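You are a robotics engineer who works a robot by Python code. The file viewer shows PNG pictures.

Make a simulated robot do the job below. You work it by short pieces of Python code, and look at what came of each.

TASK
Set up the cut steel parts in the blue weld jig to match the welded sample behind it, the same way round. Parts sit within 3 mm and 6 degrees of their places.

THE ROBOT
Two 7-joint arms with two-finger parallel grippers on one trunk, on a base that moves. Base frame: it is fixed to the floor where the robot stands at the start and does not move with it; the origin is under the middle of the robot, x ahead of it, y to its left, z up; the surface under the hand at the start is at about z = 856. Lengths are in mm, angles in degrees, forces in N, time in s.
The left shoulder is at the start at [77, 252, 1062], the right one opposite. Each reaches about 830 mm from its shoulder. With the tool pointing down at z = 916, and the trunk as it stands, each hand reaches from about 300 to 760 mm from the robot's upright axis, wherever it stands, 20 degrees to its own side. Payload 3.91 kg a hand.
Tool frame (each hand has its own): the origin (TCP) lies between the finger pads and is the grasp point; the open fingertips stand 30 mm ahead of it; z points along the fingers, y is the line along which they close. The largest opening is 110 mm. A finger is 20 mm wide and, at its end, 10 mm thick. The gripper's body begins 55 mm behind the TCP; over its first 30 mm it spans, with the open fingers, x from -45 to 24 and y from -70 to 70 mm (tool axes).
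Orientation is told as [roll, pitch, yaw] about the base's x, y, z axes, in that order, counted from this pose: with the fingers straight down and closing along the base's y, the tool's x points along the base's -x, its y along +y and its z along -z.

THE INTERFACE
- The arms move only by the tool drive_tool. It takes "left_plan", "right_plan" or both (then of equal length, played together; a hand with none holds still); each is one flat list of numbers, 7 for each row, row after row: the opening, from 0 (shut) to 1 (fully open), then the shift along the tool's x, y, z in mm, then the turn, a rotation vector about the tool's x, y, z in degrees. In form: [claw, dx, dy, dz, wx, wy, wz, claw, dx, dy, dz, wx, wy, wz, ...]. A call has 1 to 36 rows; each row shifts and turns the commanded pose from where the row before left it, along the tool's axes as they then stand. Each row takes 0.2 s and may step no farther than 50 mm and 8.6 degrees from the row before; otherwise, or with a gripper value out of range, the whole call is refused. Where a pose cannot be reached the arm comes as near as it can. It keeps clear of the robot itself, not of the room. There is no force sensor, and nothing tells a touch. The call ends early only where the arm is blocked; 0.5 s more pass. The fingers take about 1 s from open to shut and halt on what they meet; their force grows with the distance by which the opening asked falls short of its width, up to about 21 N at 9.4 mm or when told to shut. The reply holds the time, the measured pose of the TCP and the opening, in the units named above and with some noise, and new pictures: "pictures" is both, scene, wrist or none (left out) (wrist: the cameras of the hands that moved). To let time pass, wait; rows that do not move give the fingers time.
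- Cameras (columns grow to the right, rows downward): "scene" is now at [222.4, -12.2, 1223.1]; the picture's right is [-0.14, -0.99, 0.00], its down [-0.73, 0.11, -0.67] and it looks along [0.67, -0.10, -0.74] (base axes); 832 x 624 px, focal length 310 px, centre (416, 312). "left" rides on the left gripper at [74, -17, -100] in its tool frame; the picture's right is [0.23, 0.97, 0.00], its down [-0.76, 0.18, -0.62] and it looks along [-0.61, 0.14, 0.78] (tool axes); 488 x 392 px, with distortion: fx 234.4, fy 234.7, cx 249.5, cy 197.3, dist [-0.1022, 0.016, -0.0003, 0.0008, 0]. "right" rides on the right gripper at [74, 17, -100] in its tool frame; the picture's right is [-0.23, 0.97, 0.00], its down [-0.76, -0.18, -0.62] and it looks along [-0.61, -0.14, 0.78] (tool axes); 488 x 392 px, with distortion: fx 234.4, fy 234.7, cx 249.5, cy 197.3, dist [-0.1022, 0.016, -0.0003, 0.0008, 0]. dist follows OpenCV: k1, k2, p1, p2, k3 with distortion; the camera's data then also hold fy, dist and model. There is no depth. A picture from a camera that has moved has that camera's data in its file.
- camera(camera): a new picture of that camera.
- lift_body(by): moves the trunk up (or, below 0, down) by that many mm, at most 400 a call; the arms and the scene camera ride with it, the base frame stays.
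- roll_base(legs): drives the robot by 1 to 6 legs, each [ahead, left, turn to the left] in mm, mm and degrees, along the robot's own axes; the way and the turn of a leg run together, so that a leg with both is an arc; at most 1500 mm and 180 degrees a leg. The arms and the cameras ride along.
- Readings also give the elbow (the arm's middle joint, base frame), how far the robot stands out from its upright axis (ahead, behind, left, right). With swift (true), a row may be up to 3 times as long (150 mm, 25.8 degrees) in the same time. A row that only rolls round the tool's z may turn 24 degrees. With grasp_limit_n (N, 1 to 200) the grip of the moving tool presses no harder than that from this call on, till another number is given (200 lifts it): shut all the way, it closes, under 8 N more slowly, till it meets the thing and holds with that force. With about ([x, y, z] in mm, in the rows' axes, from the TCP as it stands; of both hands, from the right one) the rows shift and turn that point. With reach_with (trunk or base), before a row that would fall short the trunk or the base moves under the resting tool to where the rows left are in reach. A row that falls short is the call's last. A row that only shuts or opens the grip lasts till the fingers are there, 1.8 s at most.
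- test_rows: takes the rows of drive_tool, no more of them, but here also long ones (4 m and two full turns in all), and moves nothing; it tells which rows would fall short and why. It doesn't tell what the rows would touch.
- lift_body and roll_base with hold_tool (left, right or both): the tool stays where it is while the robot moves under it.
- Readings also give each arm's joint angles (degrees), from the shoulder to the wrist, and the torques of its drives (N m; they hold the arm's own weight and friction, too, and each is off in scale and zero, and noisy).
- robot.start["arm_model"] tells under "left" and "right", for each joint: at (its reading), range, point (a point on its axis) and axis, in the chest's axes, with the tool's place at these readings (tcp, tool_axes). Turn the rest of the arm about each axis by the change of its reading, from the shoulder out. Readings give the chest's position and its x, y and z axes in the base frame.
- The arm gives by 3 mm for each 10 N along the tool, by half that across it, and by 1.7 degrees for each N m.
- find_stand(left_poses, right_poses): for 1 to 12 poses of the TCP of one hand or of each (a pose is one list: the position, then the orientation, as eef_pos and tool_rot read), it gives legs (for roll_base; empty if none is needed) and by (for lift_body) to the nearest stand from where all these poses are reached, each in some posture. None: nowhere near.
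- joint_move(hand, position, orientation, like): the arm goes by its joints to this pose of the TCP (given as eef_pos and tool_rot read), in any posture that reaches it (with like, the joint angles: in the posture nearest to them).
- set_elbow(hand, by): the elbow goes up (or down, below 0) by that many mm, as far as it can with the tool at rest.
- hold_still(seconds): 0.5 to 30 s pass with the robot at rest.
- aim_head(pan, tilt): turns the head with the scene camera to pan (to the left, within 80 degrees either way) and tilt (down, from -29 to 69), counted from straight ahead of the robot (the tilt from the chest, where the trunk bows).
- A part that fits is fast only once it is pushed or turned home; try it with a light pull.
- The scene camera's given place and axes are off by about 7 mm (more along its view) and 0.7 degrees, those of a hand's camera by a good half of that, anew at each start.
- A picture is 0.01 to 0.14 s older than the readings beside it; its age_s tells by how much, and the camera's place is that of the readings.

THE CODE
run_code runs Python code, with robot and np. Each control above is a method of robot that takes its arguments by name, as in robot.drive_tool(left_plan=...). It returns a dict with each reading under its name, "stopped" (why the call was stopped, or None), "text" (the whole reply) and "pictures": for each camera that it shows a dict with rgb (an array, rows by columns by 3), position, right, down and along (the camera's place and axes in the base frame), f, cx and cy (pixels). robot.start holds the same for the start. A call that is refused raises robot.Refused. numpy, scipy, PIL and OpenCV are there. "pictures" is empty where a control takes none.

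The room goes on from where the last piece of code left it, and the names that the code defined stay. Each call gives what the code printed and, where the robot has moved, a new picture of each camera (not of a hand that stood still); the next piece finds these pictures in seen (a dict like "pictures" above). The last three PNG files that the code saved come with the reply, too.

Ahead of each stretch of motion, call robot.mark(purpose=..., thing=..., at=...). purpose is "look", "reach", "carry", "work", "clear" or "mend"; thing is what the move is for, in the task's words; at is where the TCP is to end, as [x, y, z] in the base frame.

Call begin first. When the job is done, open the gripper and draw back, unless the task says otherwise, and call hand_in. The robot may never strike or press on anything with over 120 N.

Request:
begin()

```text
The code runs in /workdir/runs/start0.
clock: 0.0
left_eef_pos: [417.4, 114.9, 1183.0]
left_tool_rot: [0.0, 0.0, 0.1]
left_grip_width: 110.1
left_joint angles: [152.9, 26.8, -73.9, 94.1, 122.6, -115.2, 78.9]
left_joint torques: [15.43, -0.08, 6.54, -3.32, -0.01, -0.1, -0.09]
left_elbow: [339.2, 376.7, 1230.7]
right_eef_pos: [387.3, -193.4, 1179.4]
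right_tool_rot: [-0.1, 0.0, 0.0]
right_grip_width: 109.9
right_joint angles: [157.1, 41.2, -77.0, 104.6, -52.2, 115.2, -104.7]
right_joint torques: [12.21, -0.7, 5.32, -5.09, 0.07, 0.06, 0.12]
right_elbow: [294.7, -449.9, 1223.6]
trunk travel left (down, up): [-325.0, 189.0]
robot x, y, heading: [2.1, -2.0, -0.1]
stands out: [462.0, 311.0, 449.0, 521.0]
chest position: [60.8, 0.5, 1073.2]
chest axes: [[0.8457, 0.0, -0.5337], [0.0, 1.0, 0.0], [0.5337, 0.0, 0.8457]]
head pan, tilt: [-8.3, 47.7]
at 0 s; pictures: scene, right, left
```

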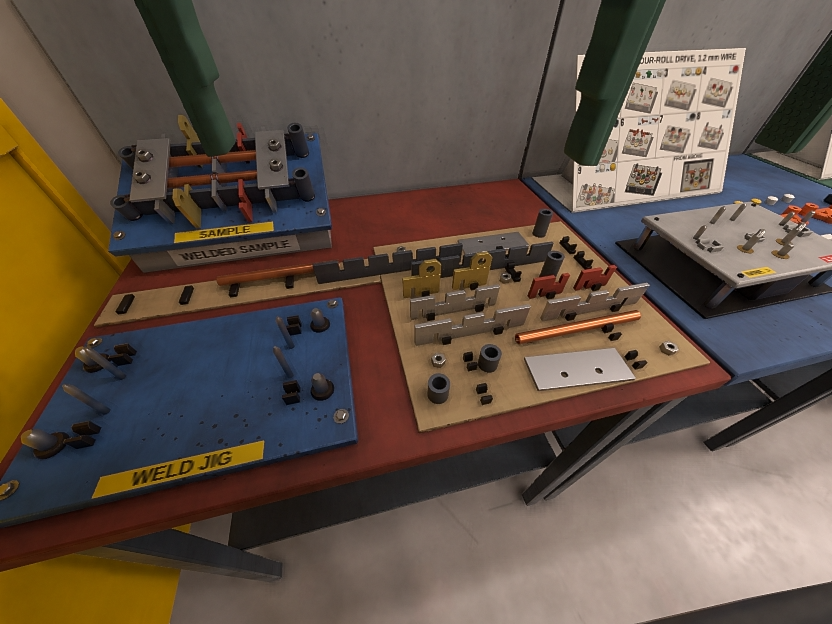

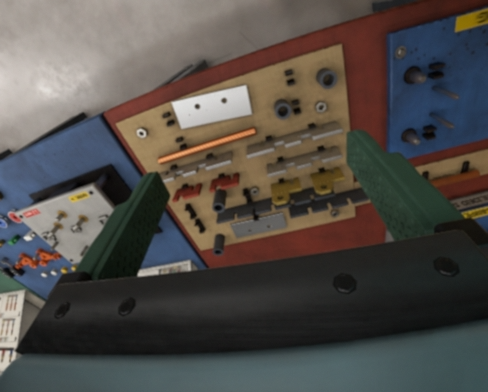

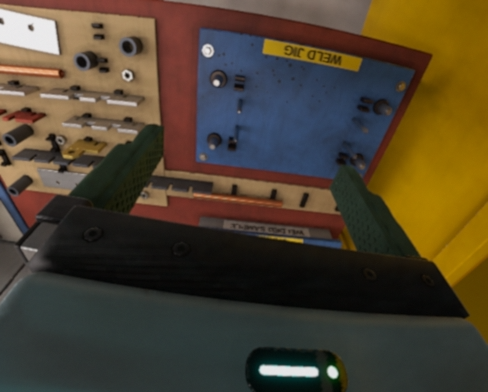

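```python
import cv2, numpy as np
from PIL import Image
S=robot.start
print(S.keys())
for k,v in S['pictures'].items():
    print(k,{a:(b if a!='rgb' else b.shape) for a,b in v.items()})
print(S['arm_model'])
def crop(pic,x0,y0,x1,y1,s,name):
    im=pic['rgb'] if isinstance(pic,dict) else pic
    c=cv2.resize(im[y0:y1,x0:x1],None,fx=s,fy=s,interpolation=cv2.INTER_CUBIC)
    Image.fromarray(c).save(name)
sc=S['pictures']['scene']
crop(sc,90,90,350,290,5,'a.png')
crop(sc,360,190,730,440,4,'b.png')
crop(sc,0,250,380,540,4,'c.png')
```

```text
dict_keys(['stopped', 'text', 'clock', 'left_eef_pos', 'left_tool_rot', 'left_grip_width', 'left_joint angles', 'left_joint torques', 'left_elbow', 'right_eef_pos', 'right_tool_rot', 'right_grip_width', 'right_joint angles', 'right_joint torques', 'right_elbow', 'trunk travel left (down, up)', 'robot x, y, heading', 'stands out', 'chest position', 'chest axes', 'head pan, tilt', 'pictures', 'arm_model'])
scene {'position': array([ 222.4,  -12.2, 1223.1]), 'right': array([-0.1447, -0.9895,  0.    ]), 'down': array([-0.7317,  0.107 , -0.6732]), 'along': array([ 0.6661, -0.0974, -0.7395]), 'f': 309.6, 'cx': 416.0, 'cy': 312.0, 'age_s': 0.038, 'rgb': (624, 832, 3)}
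right {'position': array([ 314.1, -175.7, 1280.9]), 'right': array([ 2.278e-01,  9.737e-01, -1.000e-04]), 'down': array([ 0.7614, -0.178 ,  0.6234]), 'along': array([ 0.607 , -0.142 , -0.7819]), 'f': 234.4, 'cx': 249.5, 'cy': 197.3, 'fy': 234.7, 'dist': array([-0.1022,  0.016 , -0.0003,  0.0008,  0.    ]), 'model': 'radial', 'age_s': 0.024, 'rgb': (392, 488, 3)}
left {'position': array([ 342.7,   98.3, 1282. ]), 'right': array([-0.2293,  0.9733, -0.0016]), 'down': array([0.7602, 0.1801, 0.6243]), 'along': array([ 0.6079,  0.142 , -0.7813]), 'f': 234.4, 'cx': 249.5, 'cy': 197.3, 'fy': 234.7, 'dist': array([-0.1022,  0.016 , -0.0003,  0.0008,  0.    ]), 'model': 'radial', 'age_s': 0.056, 'rgb': (392, 488, 3)}
{'left': {'at': [152.95, 26.81, -73.9, 94.1, 122.56, -115.17, 78.88], 'range': [[-66.0, 170.0], [-23.0, 147.0], [-147.0, 147.0], [2.0, 144.0], [-164.0, 164.0], [-115.0, 115.0], [-172.0, 172.0]], 'point': [[20.0, 182.0, 0.0], [20.0, 252.0, 0.0], [60.5, 297.0, 79.4], [153.6, 376.4, 279.9], [157.9, 300.8, 349.4], [141.5, 115.4, 444.2], [170.8, 115.4, 397.7]], 'axis': [[0.0, -1.0, 0.0], [-0.8906, 0.0, 0.4548], [-0.4059, -0.4511, -0.7948], [0.9125, -0.2475, -0.3256], [0.0787, 0.8876, -0.4539], [-0.8294, -0.1943, -0.5238], [-0.534, 0.0006, 0.8455]], 'slides': [False, False, False, False, False, False, False], 'tcp': [242.9, 115.3, 283.6], 'tool_axes': [[-0.8455, -0.0014, -0.534], [-0.0009, 1.0, -0.0012], [0.534, -0.0006, -0.8455]]}, 'right': {'at': [157.05, 41.2, -76.99, 104.55, -52.22, 115.16, -104.71], 'range': [[-66.0, 170.0], [-23.0, 147.0], [-147.0, 147.0], [2.0, 144.0], [-164.0, 164.0], [-115.0, 115.0], [-172.0, 172.0]], 'point': [[20.0, -182.0, 0.0], [20.0, -252.0, 0.0], [49.3, -317.8, 69.2], [118.9, -449.2, 251.0], [124.6, -376.8, 323.7], [117.9, -194.0, 424.5], [147.2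, -193.9, 378.0]], 'axis': [[0.0, -1.0, 0.0], [0.9208, 0.0, -0.3899], [0.2934, -0.6587, 0.6929], [-0.955, -0.1694, 0.2434], [-0.0322, 0.8751, 0.4828], [-0.818, 0.2545, -0.5158], [0.5335, 0.0005, -0.8458]], 'slides': [False, False, False, False, False, False, False], 'tcp': [219.2, -193.9, 263.8], 'tool_axes': [[-0.8458, 0.0007, -0.5335], [0.0003, 1.0, 0.0007], [0.5335, 0.0005, -0.8458]]}}
at 0 s; pictures: a.png, b.png, c.png
```

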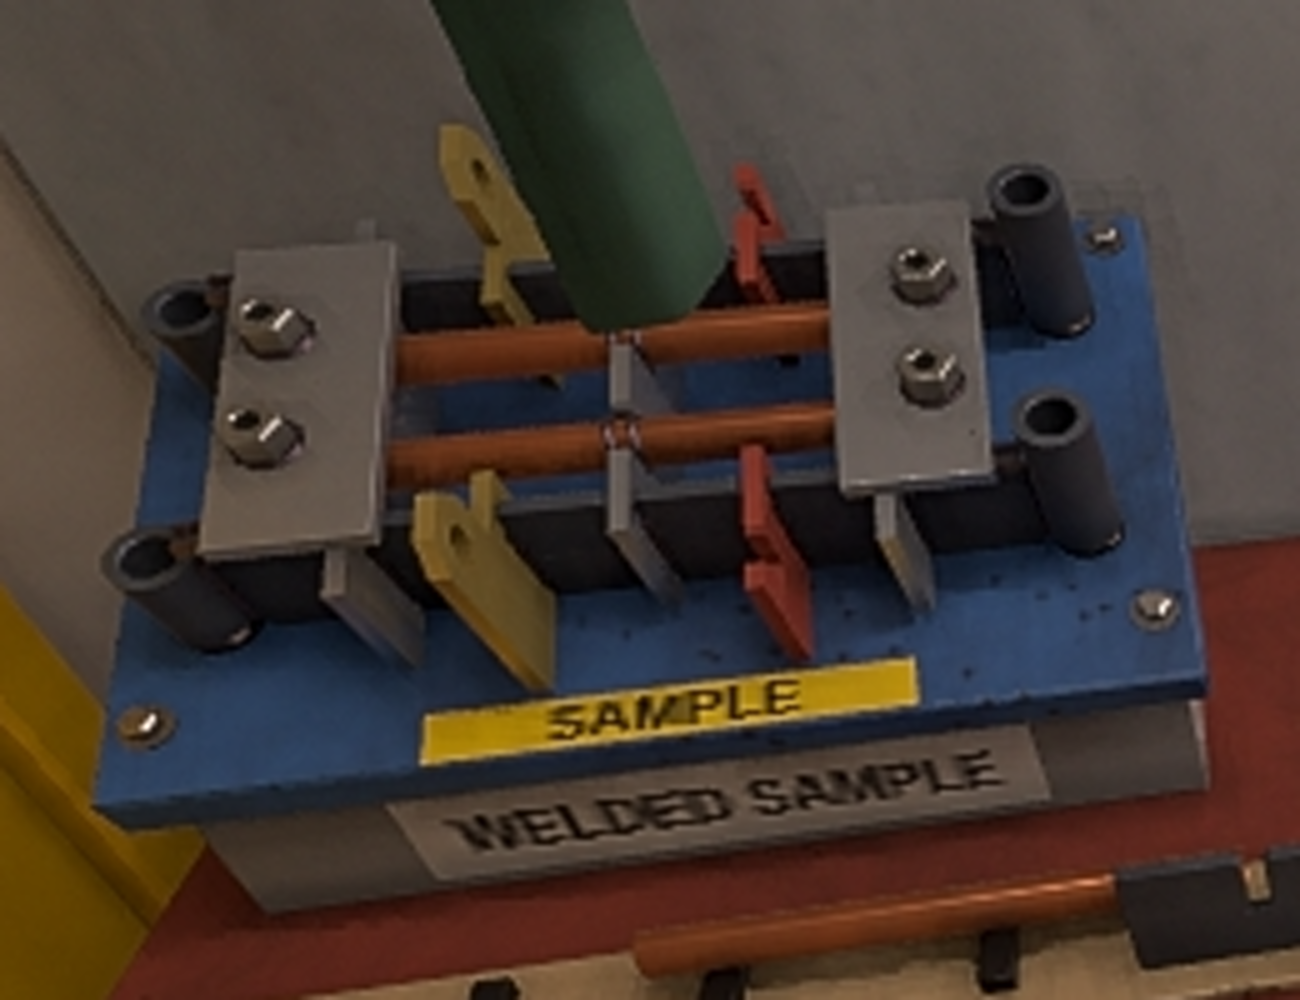

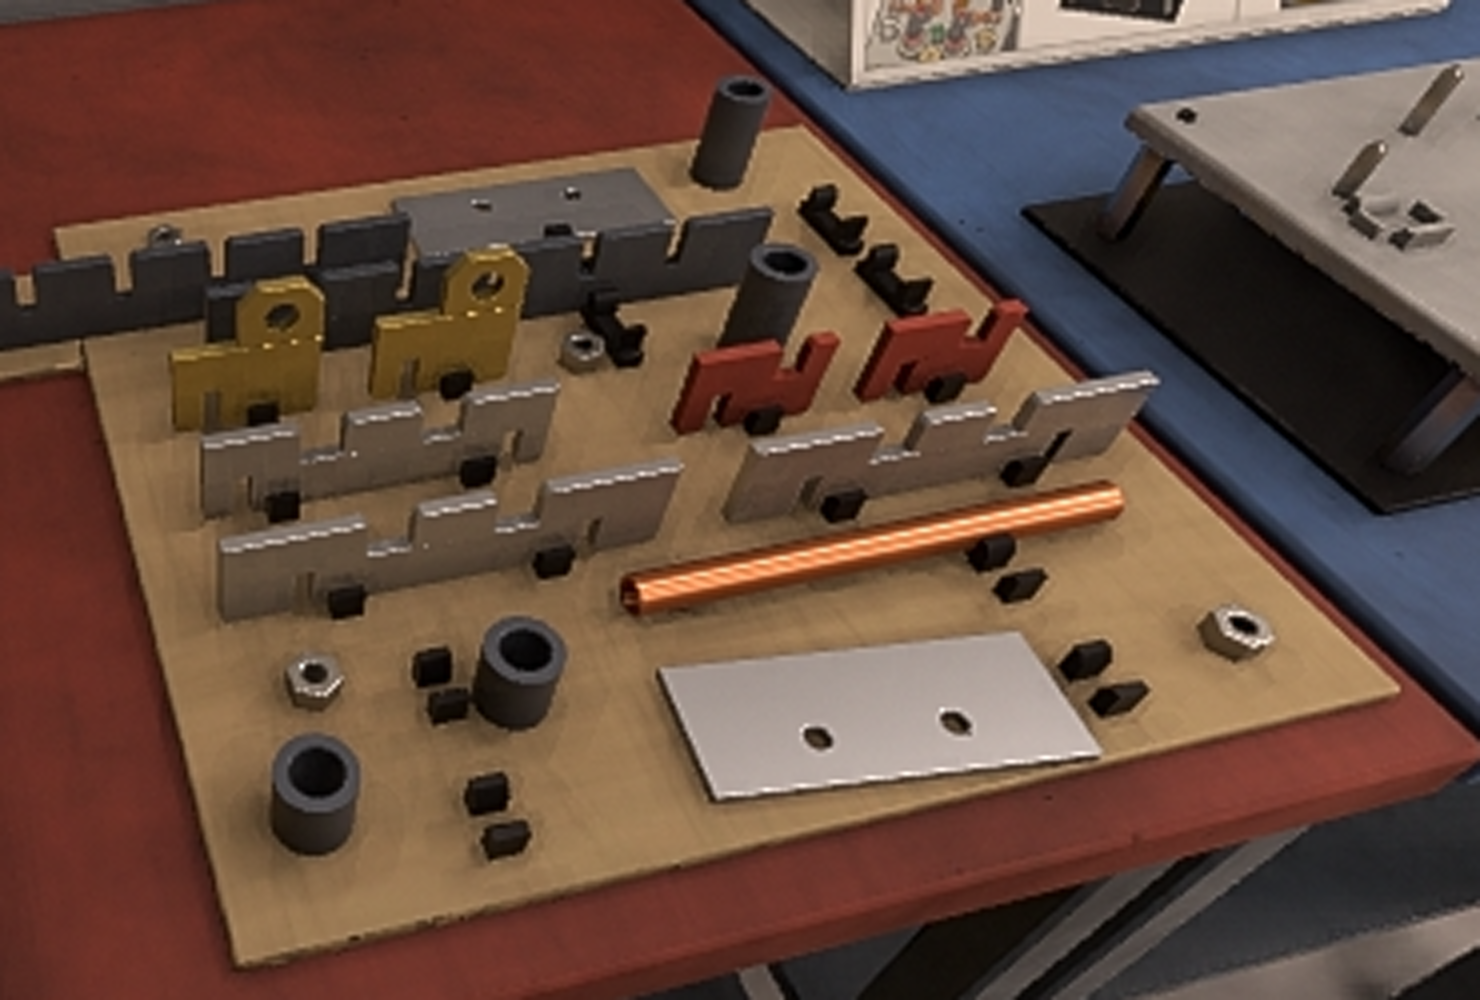

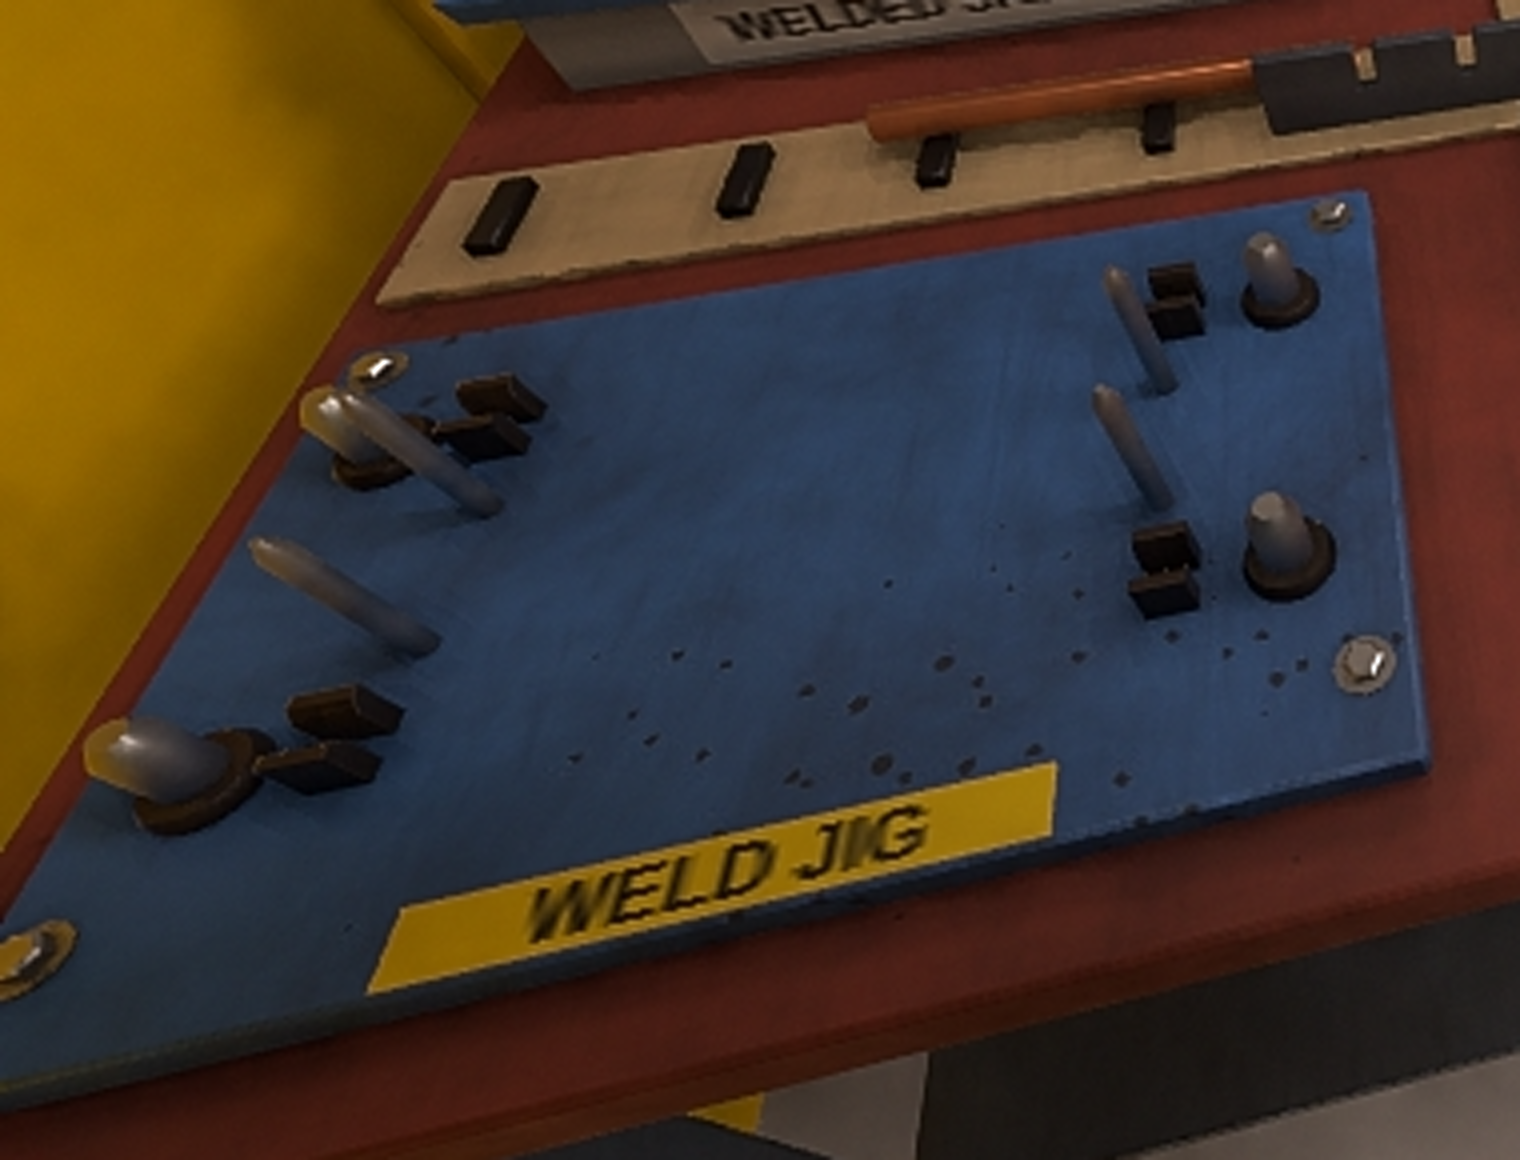

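```python
import time, os
print(os.getcwd())
def grab(cam,n=6):
    ps=[robot.camera(camera=cam) for i in range(n)]
    pics=[p['pictures'][cam] for p in ps]
    out=dict(pics[-1])
    out['rgb']=np.clip(np.mean([p['rgb'].astype(np.float32) for p in pics],0)+.5,0,255).astype(np.uint8)
    for k in ['position','right','down','along']:
        out[k]=np.mean([p[k] for p in pics],0)
    out['cam']=cam
    out['r']={k:v for k,v in ps[-1].items() if k not in('pictures','text')}
    out['sd']=np.std([p['position'] for p in pics],0)
    return out
t=time.time()
sc0=grab('scene');l0=grab('left');r0=grab('right')
print(time.time()-t)
print(sc0['r'],sc0['sd'],l0['sd'])
print(sc0['position'],l0['position'],r0['position'])
def gam(im,g=0.7):
    return (255*(im/255.)**g).astype(np.uint8)
crop(gam(l0['rgb']),0,0,488,260,3,'a.png')
crop(gam(r0['rgb']),90,20,400,270,5,'b.png')
crop(gam(sc0['rgb']),90,90,350,290,5,'c.png')
```

```text
/workdir/runs/start0
11.616351127624512
{'stopped': None, 'taken': ''} [0.00000000e+00 1.77635684e-15 2.27373675e-13] [0. 0. 0.]
[ 222.4  -12.2 1223.1] [ 342.7   98.3 1282. ] [ 314.1 -175.7 1280.9]
at 0 s; pictures: a.png, b.png, c.png
```

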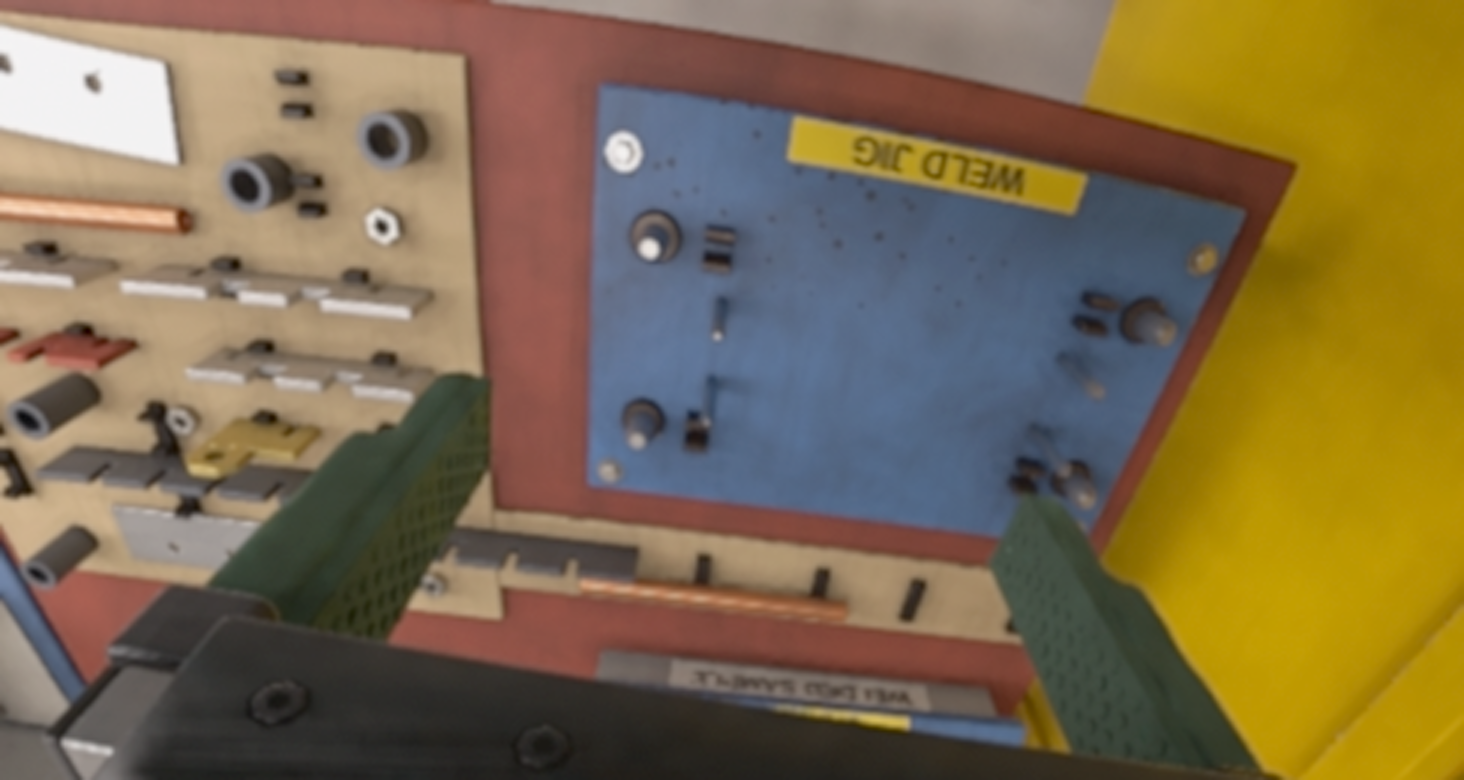

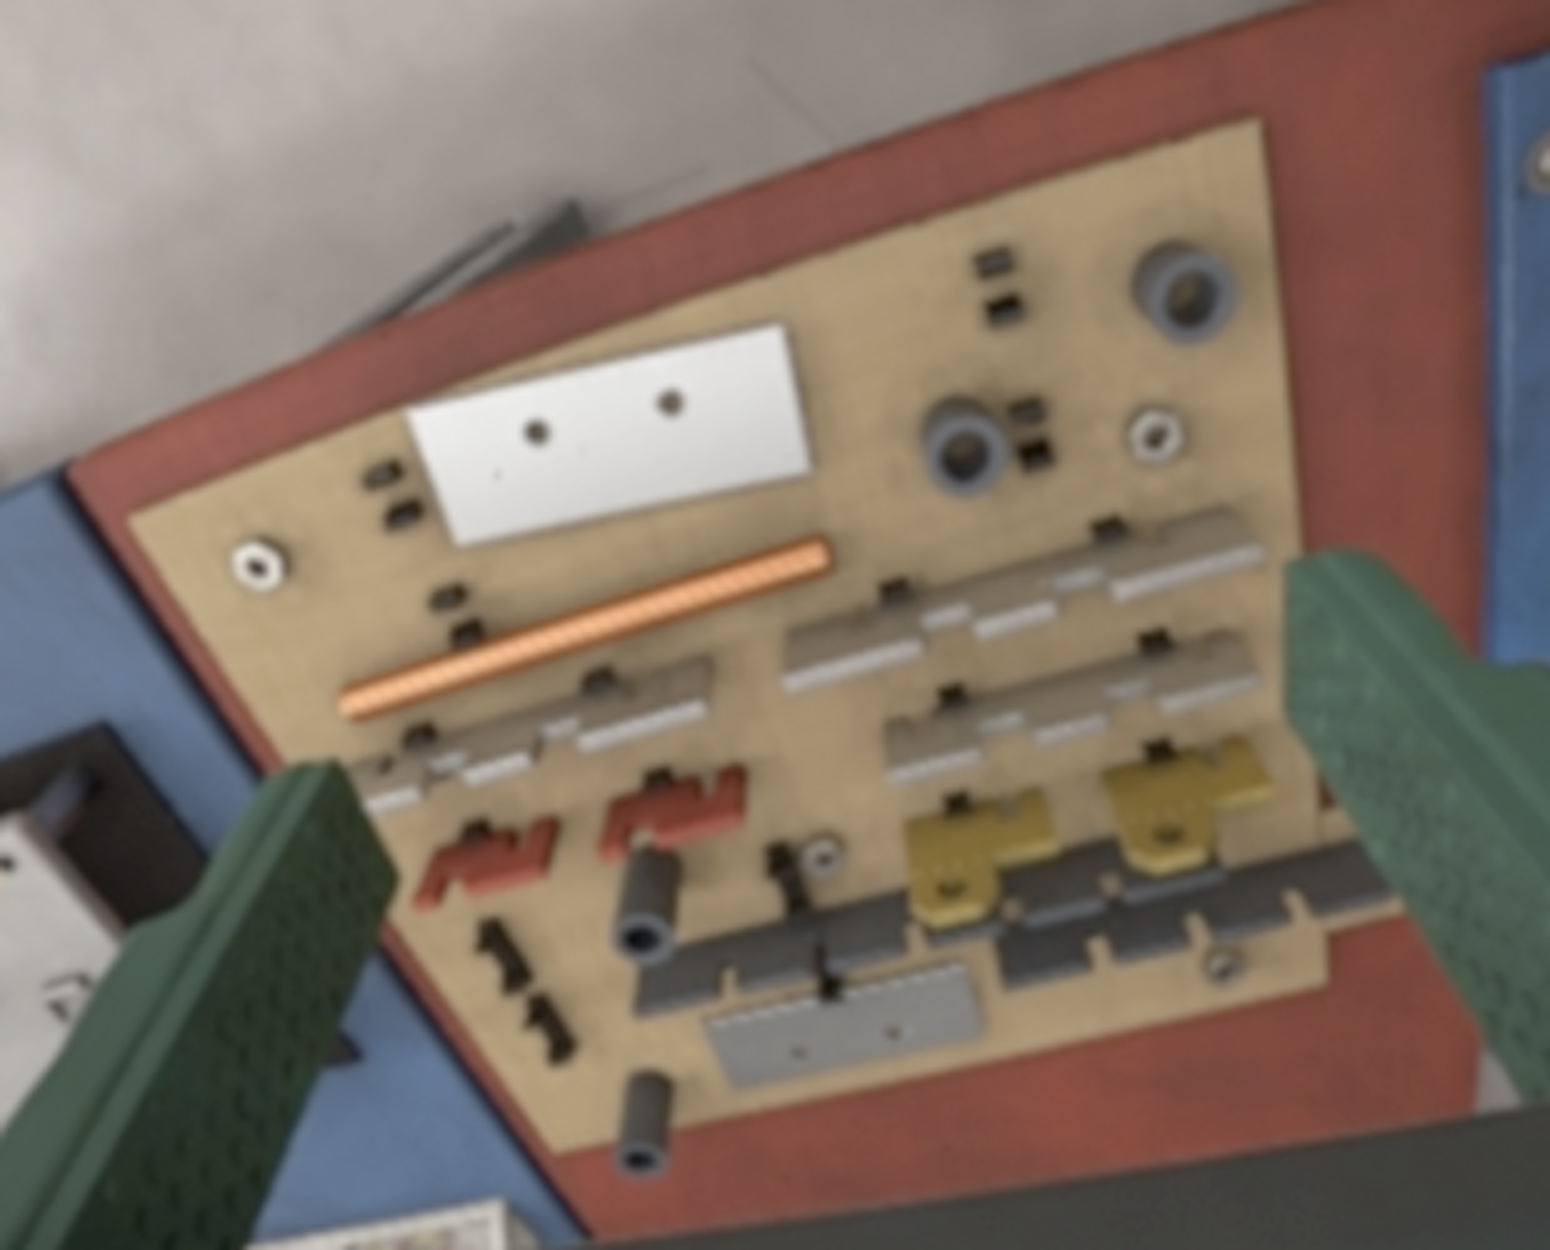

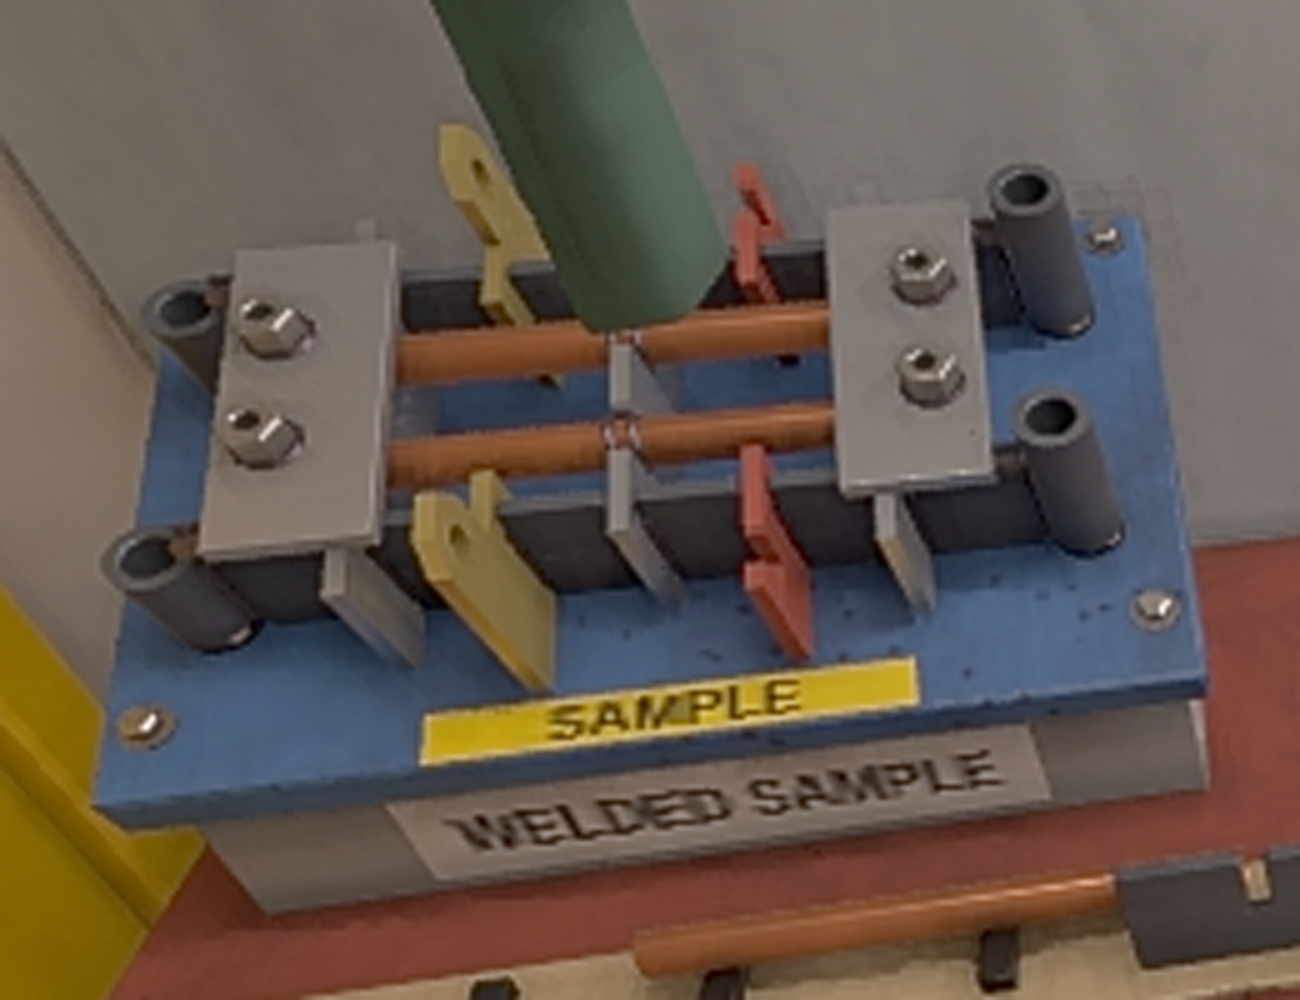

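```python
from scipy.spatial.transform import Rotation as Rot
from scipy.optimize import least_squares
np.set_printoptions(precision=2,suppress=True,linewidth=150)
def Rc(p): 
    M=np.array([p['right'],p['down'],p['along']]).T
    U,_,Vt=np.linalg.svd(M); return U@Vt
def Kd(p):
    K=np.array([[p['f'],0,p['cx']],[0,p.get('fy',p['f']),p['cy']],[0,0,1.]])
    return K,np.array(p.get('dist',np.zeros(5)),float)
def ray(p,u,v):
    K,d=Kd(p)
    x=(u-K[0,2])/K[0,0]; y=(v-K[1,2])/K[1,1]
    x0,y0=x,y
    for i in range(30):
        r2=x*x+y*y; k=1+d[0]*r2+d[1]*r2*r2
        x,y=(x0-(2*d[2]*x*y+d[3]*(r2+2*x*x)))/k,(y0-(d[2]*(r2+2*y*y)+2*d[3]*x*y))/k
    r=Rc(p)@np.array([x,y,1.]); return r/np.linalg.norm(r)
def proj(p,P):
    K,d=Kd(p); P=np.asarray(P,float)
    q=(P-p['position'])@Rc(p)
    x=q[...,0]/q[...,2];y=q[...,1]/q[...,2]
    r2=x*x+y*y;k=1+d[0]*r2+d[1]*r2*r2
    xd=x*k+2*d[2]*x*y+d[3]*(r2+2*x*x); yd=y*k+d[2]*(r2+2*y*y)+2*d[3]*x*y
    return np.stack([K[0,0]*xd+K[0,2],K[1,1]*yd+K[1,2]],-1)
def onz(p,u,v,z):
    r=ray(p,u,v); return p['position']+r*(z-p['position'][2])/r[2]
def tri(obs):
    A=np.zeros((3,3));b=np.zeros(3)
    for p,u,v in obs:
        r=ray(p,u,v);M=np.eye(3)-np.outer(r,r);A+=M;b+=M@p['position']
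    X=np.linalg.solve(A,b)
    return X,[np.round(proj(p,X)-[u,v],1).tolist() for p,u,v in obs]
def uc(x,y,x0,y0,s): return (x0+(x+.5)/s-.5,y0+(y+.5)/s-.5)
L=lambda x,y:(l0,)+uc(x,y,0,0,3)
Rr=lambda x,y:(r0,)+uc(x,y,90,20,5)
Sb=lambda x,y:(sc0,)+uc(x,y,360,190,4)
Sj=lambda x,y:(sc0,)+uc(x,y,0,250,4)
Ss=lambda x,y:(sc0,)+uc(x,y,90,90,5)
pts={'jigFR':[L(600,85),Sj(1427,760)],'jigBR':[L(588,484),Sj(1366,192)],
'boltFR':[L(623,151),Sj(1364,660)],'boltBR':[L(610,470),Sj(1329,212)],'boltFL':[L(1203,258),Sj(25,958)],
'labFR':[L(795,117),Sj(1053,834)],'labBR':[L(788,160),Sj(1057,762)],'labFL':[L(1089,174),Sj(367,994)],'labBL':[L(1076,214),Sj(402,908)],
'pinFR':[L(651,248),Sj(1268,507)],'pinBR':[L(638,436),Sj(1263,245)],'thinFR':[L(718,335),Sj(1101,390)],'thinBR':[L(706,421),Sj(1112,271)],
'thinFL':[L(1097,391),Sj(258,545)],
'brdFL':[L(466,56),Rr(1260,119),Sb(238,964)],'brdFR':[Rr(127,518),Sb(1400,688)],'brdBR':[Rr(555,1154),Sb(803,125)],'brdBL':[L(502,617),Rr(1328,983),Sb(54,229)],
'slv1':[L(386,140),Rr(1189,296),Sb(316,768)],'slv2':[L(246,184),Rr(964,455),Sb(524,647)],'slv3':[L(30,420),Rr(643,936),Sb(783,262)],'slv4':[L(42,573),Rr(641,1157),Sb(743,89)],
'nut1':[L(382,227),Rr(1156,437),Sb(314,672)],'nut2':[Rr(257,567),Sb(1243,625)],'nut3':[L(179,420),Rr(823,858),Sb(583,344)],'nut4':[L(432,584),Rr(1223,967),Sb(164,235)],
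'plFL':[L(166,62),Rr(783,323),Sb(714,797)],'plBL':[L(180,165),Rr(812,470),Sb(659,669)],'plFR':[Rr(407,410),Sb(1100,754)],'plBR':[Rr(457,547),Sb(1019,632)],
}
for k,o in pts.items(): print(k,*tri(o))
```

```text
jigFR [364.04  31.59 867.57] [[3.4, -2.4], [3.6, -4.5]]
jigBR [588.95  51.24 875.59] [[2.5, -1.6], [2.4, -2.8]]
boltFR [390.57  48.15 878.65] [[3.0, -2.0], [3.3, -3.7]]
boltBR [572.15  64.33 882.21] [[2.2, -1.4], [2.2, -2.5]]
boltFL [359.74 364.79 884.37] [[4.8, -2.5], [11.6, -6.9]]
labFR [355.87 129.03 875.55] [[3.5, -2.6], [4.9, -5.0]]
labBR [375.26 130.93 876.18] [[3.7, -2.6], [4.9, -5.0]]
labFL [340.54 283.2  880.16] [[4.4, -2.7], [9.0, -6.6]]
labBL [360.38 286.16 878.91] [[4.2, -2.5], [8.4, -5.9]]
pinFR [427.68  71.57 907.1 ] [[2.8, -1.8], [3.2, -3.3]]
pinBR [530.48  79.93 910.2 ] [[2.3, -1.4], [2.4, -2.4]]
thinFR [453.15 112.35 938.14] [[2.9, -1.8], [3.5, -3.2]]
thinBR [498.51 115.68 939.11] [[2.9, -1.8], [3.3, -3.1]]
thinFL [430.19 307.91 944.4 ] [[4.6, -2.3], [9.2, -4.9]]
brdFL [369.33 -40.24 855.07] [[2.6, 0.7], [-0.4, -3.2], [2.3, -4.6]]
brdFR [ 411.73 -478.06  835.08] [[-0.5, -0.3], [-0.8, -0.4]]
brdBR [ 848.11 -461.91  810.76] [[-0.8, -0.9], [-1.0, -1.2]]
brdBL [748.03  -8.23 857.47] [[2.0, 1.8], [-0.3, -4.2], [2.9, -3.8]]
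slv1 [413.37 -71.83 881.8 ] [[2.1, 1.5], [0.2, -2.6], [2.6, -2.4]]
slv2 [ 448.63 -150.03  881.04] [[2.1, 1.9], [-0.0, -2.8], [2.3, -2.3]]
slv3 [ 612.14 -313.58  900.61] [[1.7, 2.0], [0.1, -2.7], [2.6, -2.0]]
slv4 [ 751.22 -359.37  900.08] [[1.4, 2.1], [0.4, -3.0], [2.9, -2.2]]
nut1 [461.45 -81.94 864.96] [[2.5, 1.3], [-0.1, -3.1], [2.6, -3.4]]
nut2 [ 441.81 -430.63  843.76] [[-0.7, -0.6], [-1.2, -0.7]]
nut3 [ 615.69 -235.38  863.  ] [[2.1, 2.0], [0.1, -3.1], [2.9, -2.6]]
nut4 [719.49 -61.27 865.66] [[1.8, 2.0], [0.3, -3.4], [3.3, -2.6]]
plFL [ 399.19 -202.51  855.23] [[2.1, 1.3], [-0.6, -2.3], [1.3, -2.6]]
plBL [ 450.41 -204.13  855.42] [[2.1, 1.3], [-0.6, -2.6], [1.4, -2.8]]
plFR [ 400.83 -347.04  839.72] [[-0.7, -0.7], [-1.2, -0.9]]
plBR [ 455.85 -350.93  837.11] [[-1.0, -0.9], [-1.5, -1.1]]
at 0 s; pictures: none, as the robot has not moved
```

```python
def corr(p,c):
    q=dict(p); R=Rc(p)
    q['position']=p['position']+R@c[:3]
    R2=R@Rot.from_rotvec(np.radians(c[3:6])).as_matrix()
    q['right'],q['down'],q['along']=R2.T
    return q
names=list(pts)
groups=[['jigFR','jigBR','labFR','labBR','labFL','labBL'],['boltFR','boltBR','boltFL'],['pinFR','pinBR'],['thinFR','thinBR','thinFL'],['brdFL','brdFR','brdBR','brdBL'],['slv1','slv2','slv3','slv4'],['nut1','nut2','nut3','nut4'],['plFL','plBL','plFR','plBR']]
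cams=['scene','left','right']
def res(x):
    C={c:x[6*i:6*i+6] for i,c in enumerate(cams)}
    X=dict(zip(names,x[18:].reshape(-1,3)))
    P={c:corr(p,C[c]) for c,p in zip(cams,[sc0,l0,r0])}
    r=[]
    for k in names:
        for p,u,v in pts[k]: r+=list((proj(P[p['cam']],X[k])-[u,v])/0.4)
    for g in groups:
        z=np.array([X[k][2] for k in g]); r+=list((z-z.mean())/0.5)
    r+=list(C['scene']/[4,4,6,.5,.5,.5])+list(C['left']/[2.2,2.2,3,.3,.3,.3])+list(C['right']/[2.2,2.2,3,.3,.3,.3])
    return np.array(r)
x0=np.r_[np.zeros(18),np.array([tri(pts[k])[0] for k in names]).ravel()]
s=least_squares(res,x0,loss='soft_l1')
print(s.cost,s.x[:18].reshape(3,6))
X0=dict(zip(names,s.x[18:].reshape(-1,3)))
CAL={c:s.x[6*i:6*i+6].copy() for i,c in enumerate(cams)}
for k in names: print(k,X0[k],[np.round(proj(corr(p,CAL[p['cam']]),X0[k])-[u,v],1).tolist() for p,u,v in pts[k]])
```

```text
69.93265355873987 [[ 3.62  0.36  3.86  0.57  0.49  0.09]
 [ 0.23  2.01 -4.75  0.22  0.16  0.05]
 [ 0.45 -1.71  2.24  0.89 -0.09 -0.16]]
jigFR [363.04  27.69 871.75] [[0.2, -1.5], [0.0, -0.6]]
jigBR [593.76  46.84 871.8 ] [[0.2, -0.6], [0.0, -0.7]]
boltFR [391.84  44.29 876.79] [[0.2, -0.0], [0.1, -0.0]]
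boltBR [578.21  60.25 876.69] [[-0.1, -0.2], [-0.1, -0.1]]
boltFL [363.3  367.98 876.81] [[-0.2, 0.2], [-0.0, 0.1]]
labFR [357.53 126.29 871.94] [[0.1, 0.0], [0.1, 0.0]]
labBR [377.2  128.57 871.89] [[0.6, -0.2], [0.2, -0.2]]
labFL [343.74 285.18 872.02] [[-0.2, 0.7], [0.0, 0.3]]
labBL [363.59 287.15 871.95] [[-0.4, 0.3], [-0.1, 0.2]]
pinFR [429.98  67.88 903.75] [[-0.0, -0.0], [-0.0, -0.0]]
pinBR [536.65  76.39 903.77] [[-0.2, 0.1], [-0.1, 0.1]]
thinFR [456.61 109.45 933.69] [[-0.1, -0.1], [-0.1, -0.1]]
thinBR [503.47 113.02 933.7 ] [[0.1, -0.3], [-0.0, -0.3]]
thinFL [436.78 314.02 934.08] [[0.6, 0.4], [0.3, 0.3]]
brdFL [365.88 -42.96 861.89] [[-0.1, -0.0], [-0.4, -0.0], [-0.4, -0.0]]
brdFR [ 400.23 -455.58  861.88] [[0.2, 0.3], [0.1, 0.2]]
brdBR [ 775.77 -421.98  861.78] [[0.1, -0.2], [0.1, -0.2]]
brdBL [738.99 -11.6  861.8 ] [[0.0, 0.0], [-0.2, -0.8], [-0.1, -0.5]]
slv1 [407.83 -73.26 893.39] [[-1.4, -0.1], [1.6, 0.2], [-0.0, 0.0]]
slv2 [ 441.54 -148.71  893.27] [[-0.9, 0.0], [1.4, -0.3], [0.0, -0.2]]
slv3 [ 611.86 -319.66  894.16] [[2.5, 0.3], [-2.3, 0.1], [0.1, 3.4]]
slv4 [ 751.73 -365.61  894.05] [[1.6, 0.3], [-1.8, 0.1], [0.1, 2.9]]
nut1 [456.29 -83.94 871.53] [[0.2, -0.0], [-0.1, -0.0], [0.1, -0.1]]
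nut2 [ 427.54 -410.08  871.46] [[-0.0, -0.1], [-0.0, -0.1]]
nut3 [ 605.91 -233.55  871.46] [[0.1, 0.1], [0.2, -0.1], [0.4, -0.0]]
nut4 [709.96 -63.49 871.44] [[-0.1, 0.3], [0.6, 0.0], [0.3, 0.3]]
plFL [ 394.28 -201.01  865.32] [[-0.2, -0.0], [-0.1, 0.3], [-0.3, 0.3]]
plBL [ 444.18 -202.69  865.23] [[-0.1, -0.2], [-0.2, 0.1], [-0.4, -0.1]]
plFR [ 390.51 -333.6   865.21] [[0.3, 0.1], [0.2, 0.1]]
plBR [ 440.53 -336.02  865.2 ] [[-0.2, -0.3], [-0.1, -0.2]]
at 0 s; pictures: none, as the robot has not moved
```

```python
groups=[['jigFR','jigBR','labFR','labBR','labFL','labBL'],['boltFR','boltBR','boltFL'],['pinFR','pinBR'],['thinFR','thinBR','thinFL'],['brdFL','brdFR','brdBR','brdBL'],['slv1','slv2'],['slv3','slv4'],['nut1','nut2','nut3','nut4'],['plFL','plBL','plFR','plBR']]
s=least_squares(res,s.x,loss='soft_l1')
print(s.cost,s.x[:18].reshape(3,6))
X0=dict(zip(names,s.x[18:].reshape(-1,3)))
CAL={c:s.x[6*i:6*i+6].copy() for i,c in enumerate(cams)}
for k in names: print(k,X0[k],np.abs([proj(corr(p,CAL[p['cam']]),X0[k])-[u,v] for p,u,v in pts[k]]).max().round(1))
C=lambda p:corr(p,CAL[p['cam']])
sc=C(sc0)
zj=X0['labFR'][2]
for k,(x,y) in dict(BL=(352,344),FL=(-60,1120),pinFLb=(205,778),pinBLb=(378,455),pinFRb=(1290,560),pinBRb=(1281,298),thFLb=(420,643),thBLb=(484,504),thFRb=(1159,502),thBRb=(1163,385),boltBL=(377,368)).items():
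    print(k,onz(sc,*Sj(x,y)[1:],zj+(3 if 'pin' in k or 'bolt' in k else 0)))
for h in ['left','right']:
  for P in [[750,-365,900],[430,-410,890],[420,360,910],[520,360,910],[690,0,900]]:
    print(h,P,robot.find_stand(**{h+'_poses':[P+[0,0,0]]})['text'])
```

```text
30.363408495179005 [[ 4.65  0.46  4.84  0.9   0.57 -0.01]
 [ 0.36  1.68 -4.44  0.02 -0.17 -0.11]
 [ 0.49 -1.34  1.98  0.6  -0.14 -0.28]]
jigFR [365.18  25.62 871.84] 1.3
jigBR [596.5   44.83 871.94] 0.5
boltFR [393.71  42.17 877.33] 0.1
boltBR [580.45  58.15 877.28] 0.0
boltFL [364.97 364.37 877.22] 0.1
labFR [359.52 124.04 872.03] 0.1
labBR [379.18 126.32 872.  ] 0.5
labFL [345.59 282.24 872.09] 0.5
labBL [365.47 284.33 872.  ] 0.3
pinFR [431.5   65.79 904.73] 0.1
pinBR [538.23  74.32 904.81] 0.2
thinFR [458.17 107.46 934.16] 0.2
thinBR [505.1  111.09 934.19] 0.2
thinFL [437.99 311.11 934.49] 0.7
brdFL [367.4  -44.63 864.5 ] 0.6
brdFR [ 402.19 -456.06  864.62] 0.2
brdBR [ 778.75 -423.84  864.58] 0.2
brdBL [739.91 -13.57 864.62] 0.7
slv1 [410.04 -75.42 891.59] 1.0
slv2 [ 444.25 -151.48  891.7 ] 0.5
slv3 [ 601.65 -309.23  913.66] 0.2
slv4 [ 736.36 -353.59  913.63] 0.3
nut1 [457.22 -85.44 874.66] 0.2
nut2 [ 429.13 -410.24  874.66] 0.2
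nut3 [ 606.75 -234.65  874.78] 0.5
nut4 [710.38 -65.33 874.71] 0.3
plFL [ 395.65 -202.02  868.24] 0.2
plBL [ 445.41 -203.84  868.17] 0.3
plFR [ 392.22 -334.09  868.09] 0.3
plBR [ 442.09 -336.61  868.11] 0.4
BL [568.47 399.82 872.03]
FL [332.63 364.68 872.03]
pinFLb [407.29 351.07 875.03]
pinBLb [513.49 361.86 875.03]
pinFRb [430.89  65.62 875.03]
pinBRb [540.09  74.6  875.03]
thFLb [442.61 317.21 872.03]
thBLb [490.79 321.76 872.03]
thFRb [459.99 109.03 872.03]
thBRb [507.98 113.51 872.03]
boltBL [552.61 381.76 875.03]
left [750, -365, 900] legs: [[150.0, -225.0, 0.0], [0.0, 0.0, -30.0]]
by: 0.0
left [430, -410, 890] legs: [[0.0, -300.0, 0.0]]
by: 0.0
left [420, 360, 910] legs: []
by: 0.0
left [520, 360, 910] legs: []
by: 0.0
left [690, 0, 900] legs: [[150.0, -75.0, 0.0]]
by: 0.0
right [750, -365, 900] legs: [[225.0, 0.0, 0.0]]
by: 0.0
right [430, -410, 890] legs: []
by: 0.0
right [420, 360, 910] legs: [[75.0, 150.0, 0.0], [0.0, 0.0, 15.0]]
by: 0.0
right [520, 360, 910] legs: [[0.0, 150.0, 0.0], [0.0, 0.0, 30.0]]
by: 0.0
right [690, 0, 900] legs: [[150.0, 75.0, 0.0]]
by: 0.0
at 0 s; pictures: scene
```

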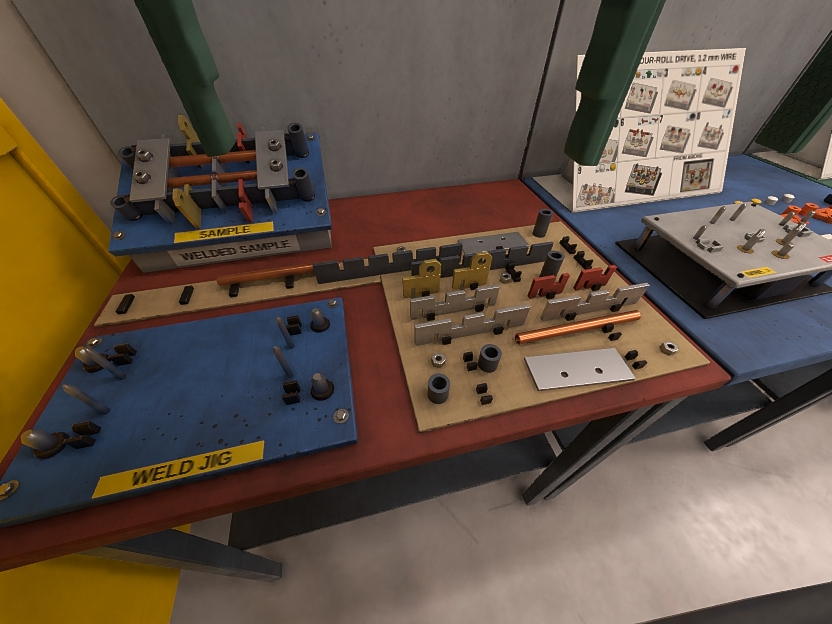

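```python
TH=np.degrees(np.arctan2(*(X0['brdBR']-X0['brdFR']+X0['brdBL']-X0['brdFL']+X0['jigBR']-X0['jigFR'])[[1,0]]));print(TH)
OJ=np.array([472.5,213.3,0])
def mkT():
    global RT
    RT=Rot.from_euler('z',TH,degrees=True).as_matrix()
mkT()
toT=lambda P:(np.asarray(P,float)-OJ)@RT     # table frame: x away, y left, z as base
frT=lambda P:np.asarray(P,float)@RT.T+OJ
for k in names: print(k,toT(X0[k]))
def ortho(p,org,e1,e2,w,h,s):
    # picture of a plane: org + a*e1 (to the right) + b*e2 (down), table frame; s px per mm
    a,b=np.meshgrid((np.arange(int(w*s))+.5)/s,(np.arange(int(h*s))+.5)/s)
    P=frT(np.array(org,float)+a[...,None]*np.array(e1,float)+b[...,None]*np.array(e2,float))
    uv=proj(p,P).astype(np.float32)
    return cv2.remap(p['rgb'],uv[...,0],uv[...,1],cv2.INTER_CUBIC)
def onx(p,u,v,x):
    r=ray(p,u,v)@RT;o=toT(p['position']); return o+r*(x-o[0])/r[0]
zb=864.6
for k,(x,y) in dict(xlA_l=(222,618),xlA_r=(650,553),xs_l=(203,518),xs_r=(540,458),xlB_l=(727,520),y1_l=(176,430),y2_l=(372,396),r1_l=(676,434),r2_l=(862,398),railB=(330,350),railB2=(700,293),railA=(20,346)).items():
    print(k,toT(onz(sc,*Sb(x,y)[1:],zb)))
print('railA left',toT(onz(sc,*Sj(1272,134)[1:],zb)))
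print('tube1',toT(onz(sc,*Sb(630,595)[1:],zb+7)),toT(onz(sc,*Sb(1122,497)[1:],zb+7)))
print('tube2',toT(onz(sc,*Sj(872,124)[1:],zb+7)),toT(onz(C(l0),*L(580,584)[1:],zb+7)),toT(onz(C(l0),*L(846,611)[1:],zb+7)))
print('plate2',[toT(onz(C(r0),*Rr(*q)[1:],zb+4)) for q in [(706,1021),(962,964),(985,1032),(735,1090)]])
```

```text
4.810054292217068
jigFR [-122.68 -178.02  871.84]
jigBR [ 109.44 -178.27  871.94]
boltFR [ -92.87 -163.92  877.33]
boltBR [  94.56 -163.66  877.28]
boltFL [-94.49 159.55 877.22]
labFR [-120.07  -79.47  872.03]
labBR [-100.28  -78.85  872.  ]
labFL [-120.69   79.34  872.09]
labBL [-100.7    79.76  872.  ]
pinFR [ -53.23 -143.55  904.73]
pinBR [  53.84 -144.    904.81]
thinFR [ -23.16 -104.26  934.16]
thinBR [  23.91 -104.58  934.19]
thinFL [-26.19 100.36 934.49]
brdFL [-126.36 -248.21  864.5 ]
brdFR [-126.19 -661.11  864.62]
brdBR [ 251.74 -660.58  864.58]
brdBL [ 247.45 -248.5   864.62]
slv1 [ -86.45 -282.47  891.59]
slv2 [ -58.74 -361.12  891.7 ]
slv3 [  84.88 -531.52  913.66]
slv4 [ 215.4  -587.02  913.63]
nut1 [ -40.27 -296.41  874.66]
nut2 [ -95.5  -617.7   874.66]
nut3 [  96.21 -457.63  874.78]
nut4 [ 213.68 -297.6   874.71]
plFL [-111.4  -407.41  868.24]
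plBL [ -61.97 -413.4   868.17]
plFR [-125.89 -538.73  868.09]
plBR [ -76.41 -545.43  868.11]
xlA_l [  -4.11 -273.31  864.6 ]
xlA_r [ -11.09 -437.12  864.6 ]
xs_l [  44.32 -277.33  864.6 ]
xs_r [  45.15 -416.97  864.6 ]
xlB_l [  -2.56 -473.83  864.6 ]
y1_l [  94.24 -277.28  864.6 ]
y2_l [  95.73 -362.38  864.6 ]
r1_l [  45.4  -477.26  864.6 ]
r2_l [  47.52 -564.93  864.6 ]
railB [ 128.41 -353.7   864.6 ]
railB2 [ 128.66 -532.84  864.6 ]
railA [ 161.74 -221.42  864.6 ]
railA left [ 161.4  -140.69  864.6 ]
tube1 [ -32.56 -416.52  871.6 ] [ -31.7  -623.61  871.6 ]
tube2 [197.42  21.96 871.6 ] [ 198.34 -184.59  871.6 ] [194.02  19.17 871.6 ]
plate2 [array([ 177.86, -542.47,  868.6 ]), array([ 179.29, -415.16,  868.6 ]), array([ 226.47, -414.32,  868.6 ]), array([ 228.69, -545.78,  868.6 ])]
at 0 s; pictures: none, as the robot has not moved
```

```python
def PT(x,y,z,yaw=0): return [float(a) for a in frT([x,y,z])]+[0,0,float(yaw+TH)]
allp=[PT(53,144,910),PT(-53,144,910),PT(215,-587,920),PT(-95,-618,895),PT(196,-82,895,90),PT(164,-270,910,90),PT(203,-480,895,90),PT(-53,0,910,90),PT(-75,45,915,0),PT(48,-600,910,-90),PT(97,-300,910,-90),PT(213,-297,895)]
print(robot.find_stand(right_poses=allp)['text'])
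print(robot.find_stand(left_poses=allp)['text'])
print(robot.find_stand(right_poses=[PT(215,-587,920),PT(-95,-618,895),PT(203,-480,895,90),PT(48,-600,910,-90),PT(-53,0,910,90),PT(-53,-144,910),PT(75,45,910),PT(-25,100,930)],left_poses=[PT(53,144,910),PT(-53,144,910),PT(-58,-361,910),PT(196,-82,895,-90)])['text'])
R0=np.diag([-1.,1,-1])
def RPY(r): return Rot.from_euler('xyz',r,degrees=True).as_matrix()@R0
def toRPY(R): return Rot.from_matrix(R@R0).as_euler('xyz',degrees=True)
def row(p0,Ra,p1,Rb,g): return [g]+list(Ra.T@(p1-p0))+list(np.degrees(Rot.from_matrix(Ra.T@Rb).as_rotvec()))
for P in allp:
    r=row(np.array(S['right_eef_pos']),RPY(S['right_tool_rot']),np.array(P[:3]),RPY(P[3:]),1)
    print(np.round(P),robot.test_rows(right_plan=[float(a) for a in r])['text'])
```

```text
legs: [[150.0, 75.0, 0.0], [0.0, 0.0, 30.0]]
by: 0.0
legs: [[150.0, -225.0, 0.0], [0.0, 0.0, -30.0]]
by: 0.0
legs: None
by: None
[513. 361. 910.   0.   0.   5.] right hand would fall short: row 1 (row 1: the arm would meet the other arm; short by 402.0 mm and 3.0 degrees; no clear posture reaches the last pose from here; it does with the base 212.0 mm ahead and 212.0 to the left; with reach_with the robot looks for a place from which the rows are in reach)
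[408. 352. 910.   0.   0.   5.] right hand would fall short: row 1 (row 1: the arm would meet the other arm; short by 383.0 mm and 3.0 degrees; no clear posture reaches the last pose from here; it does with the base 0.0 mm ahead and 200.0 to the left; with reach_with the robot looks for a place from which the rows are in reach)
[ 736. -354.  920.    0.    0.    5.] right hand would fall short: row 1 (row 1: joint 7 at its end (1 is at the shoulder); short by 54.0 mm and 0.0 degrees; no clear posture reaches the last pose from here; it does with the base 100.0 mm ahead and 0.0 to the left; it does with the tool turned by [2.0, -30.0, 0.0] degrees about the base axes; with reach_with the robot looks for a place from which the rows are in reach)
[ 430. -410.  895.    0.    0.    5.] every row is in reach
[675. 148. 895.   0.   0.  95.] right hand would fall short: row 1 (row 1: joint 7 at its end (1 is at the shoulder); short by 210.0 mm and 38.0 degrees; no clear posture reaches the last pose from here; it does with the base 200.0 mm ahead and 0.0 to the left; with reach_with the robot looks for a place from which the rows are in reach)
[659. -42. 910.   0.   0.  95.] right hand would fall short: row 1 (row 1: joint 7 at its end (1 is at the shoulder); short by 166.0 mm and 39.0 degrees; another posture of the arm reaches the last pose; with reach_with the robot looks for a place from which the rows are in reach)
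[ 715. -248.  895.    0.    0.   95.] right hand would fall short: row 1 (row 1: joint 6, 7 at its end (1 is at the shoulder); short by 224.0 mm and 48.0 degrees; another posture of the arm reaches the last pose; with reach_with the robot looks for a place from which the rows are in reach)
[420. 209. 910.   0.   0.  95.] right hand would fall short: row 1 (row 1: the arm would meet the other arm; short by 245.0 mm and 48.0 degrees; no clear posture reaches the last pose from here; it does with the base 71.0 mm ahead and 71.0 to the left; it does with the tool turned by [15.0, 1.0, 0.0] degrees about the base axes; with reach_with the robot looks for a place from which the rows are in reach)
[394. 252. 915.   0.   0.   5.] right hand would fall short: row 1 (row 1: the arm would meet the other arm; short by 281.0 mm and 2.0 degrees; no clear posture reaches the last pose from here; it does with the base 0.0 mm ahead and 100.0 to the left; it does with the tool turned by [30.0, 2.0, 0.0] degrees about the base axes; with reach_with the robot looks for a place from which the rows are in reach)
[ 571. -381.  910.    0.    0.  -85.] every row is in reach
[594. -78. 910.   0.   0. -85.] every row is in reach
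[710. -65. 895.   0.   0.   5.] right hand would fall short: row 1 (row 1: the arm is stretched; short by 23.0 mm and 0.0 degrees; no clear posture reaches the last pose from here; it does with the base 100.0 mm ahead and 0.0 to the left; it does with the tool turned by [23.0, -19.0, 0.0] degrees about the base axes; with reach_with the robot looks for a place from which the rows are in reach)
at 0 s; pictures: scene
```

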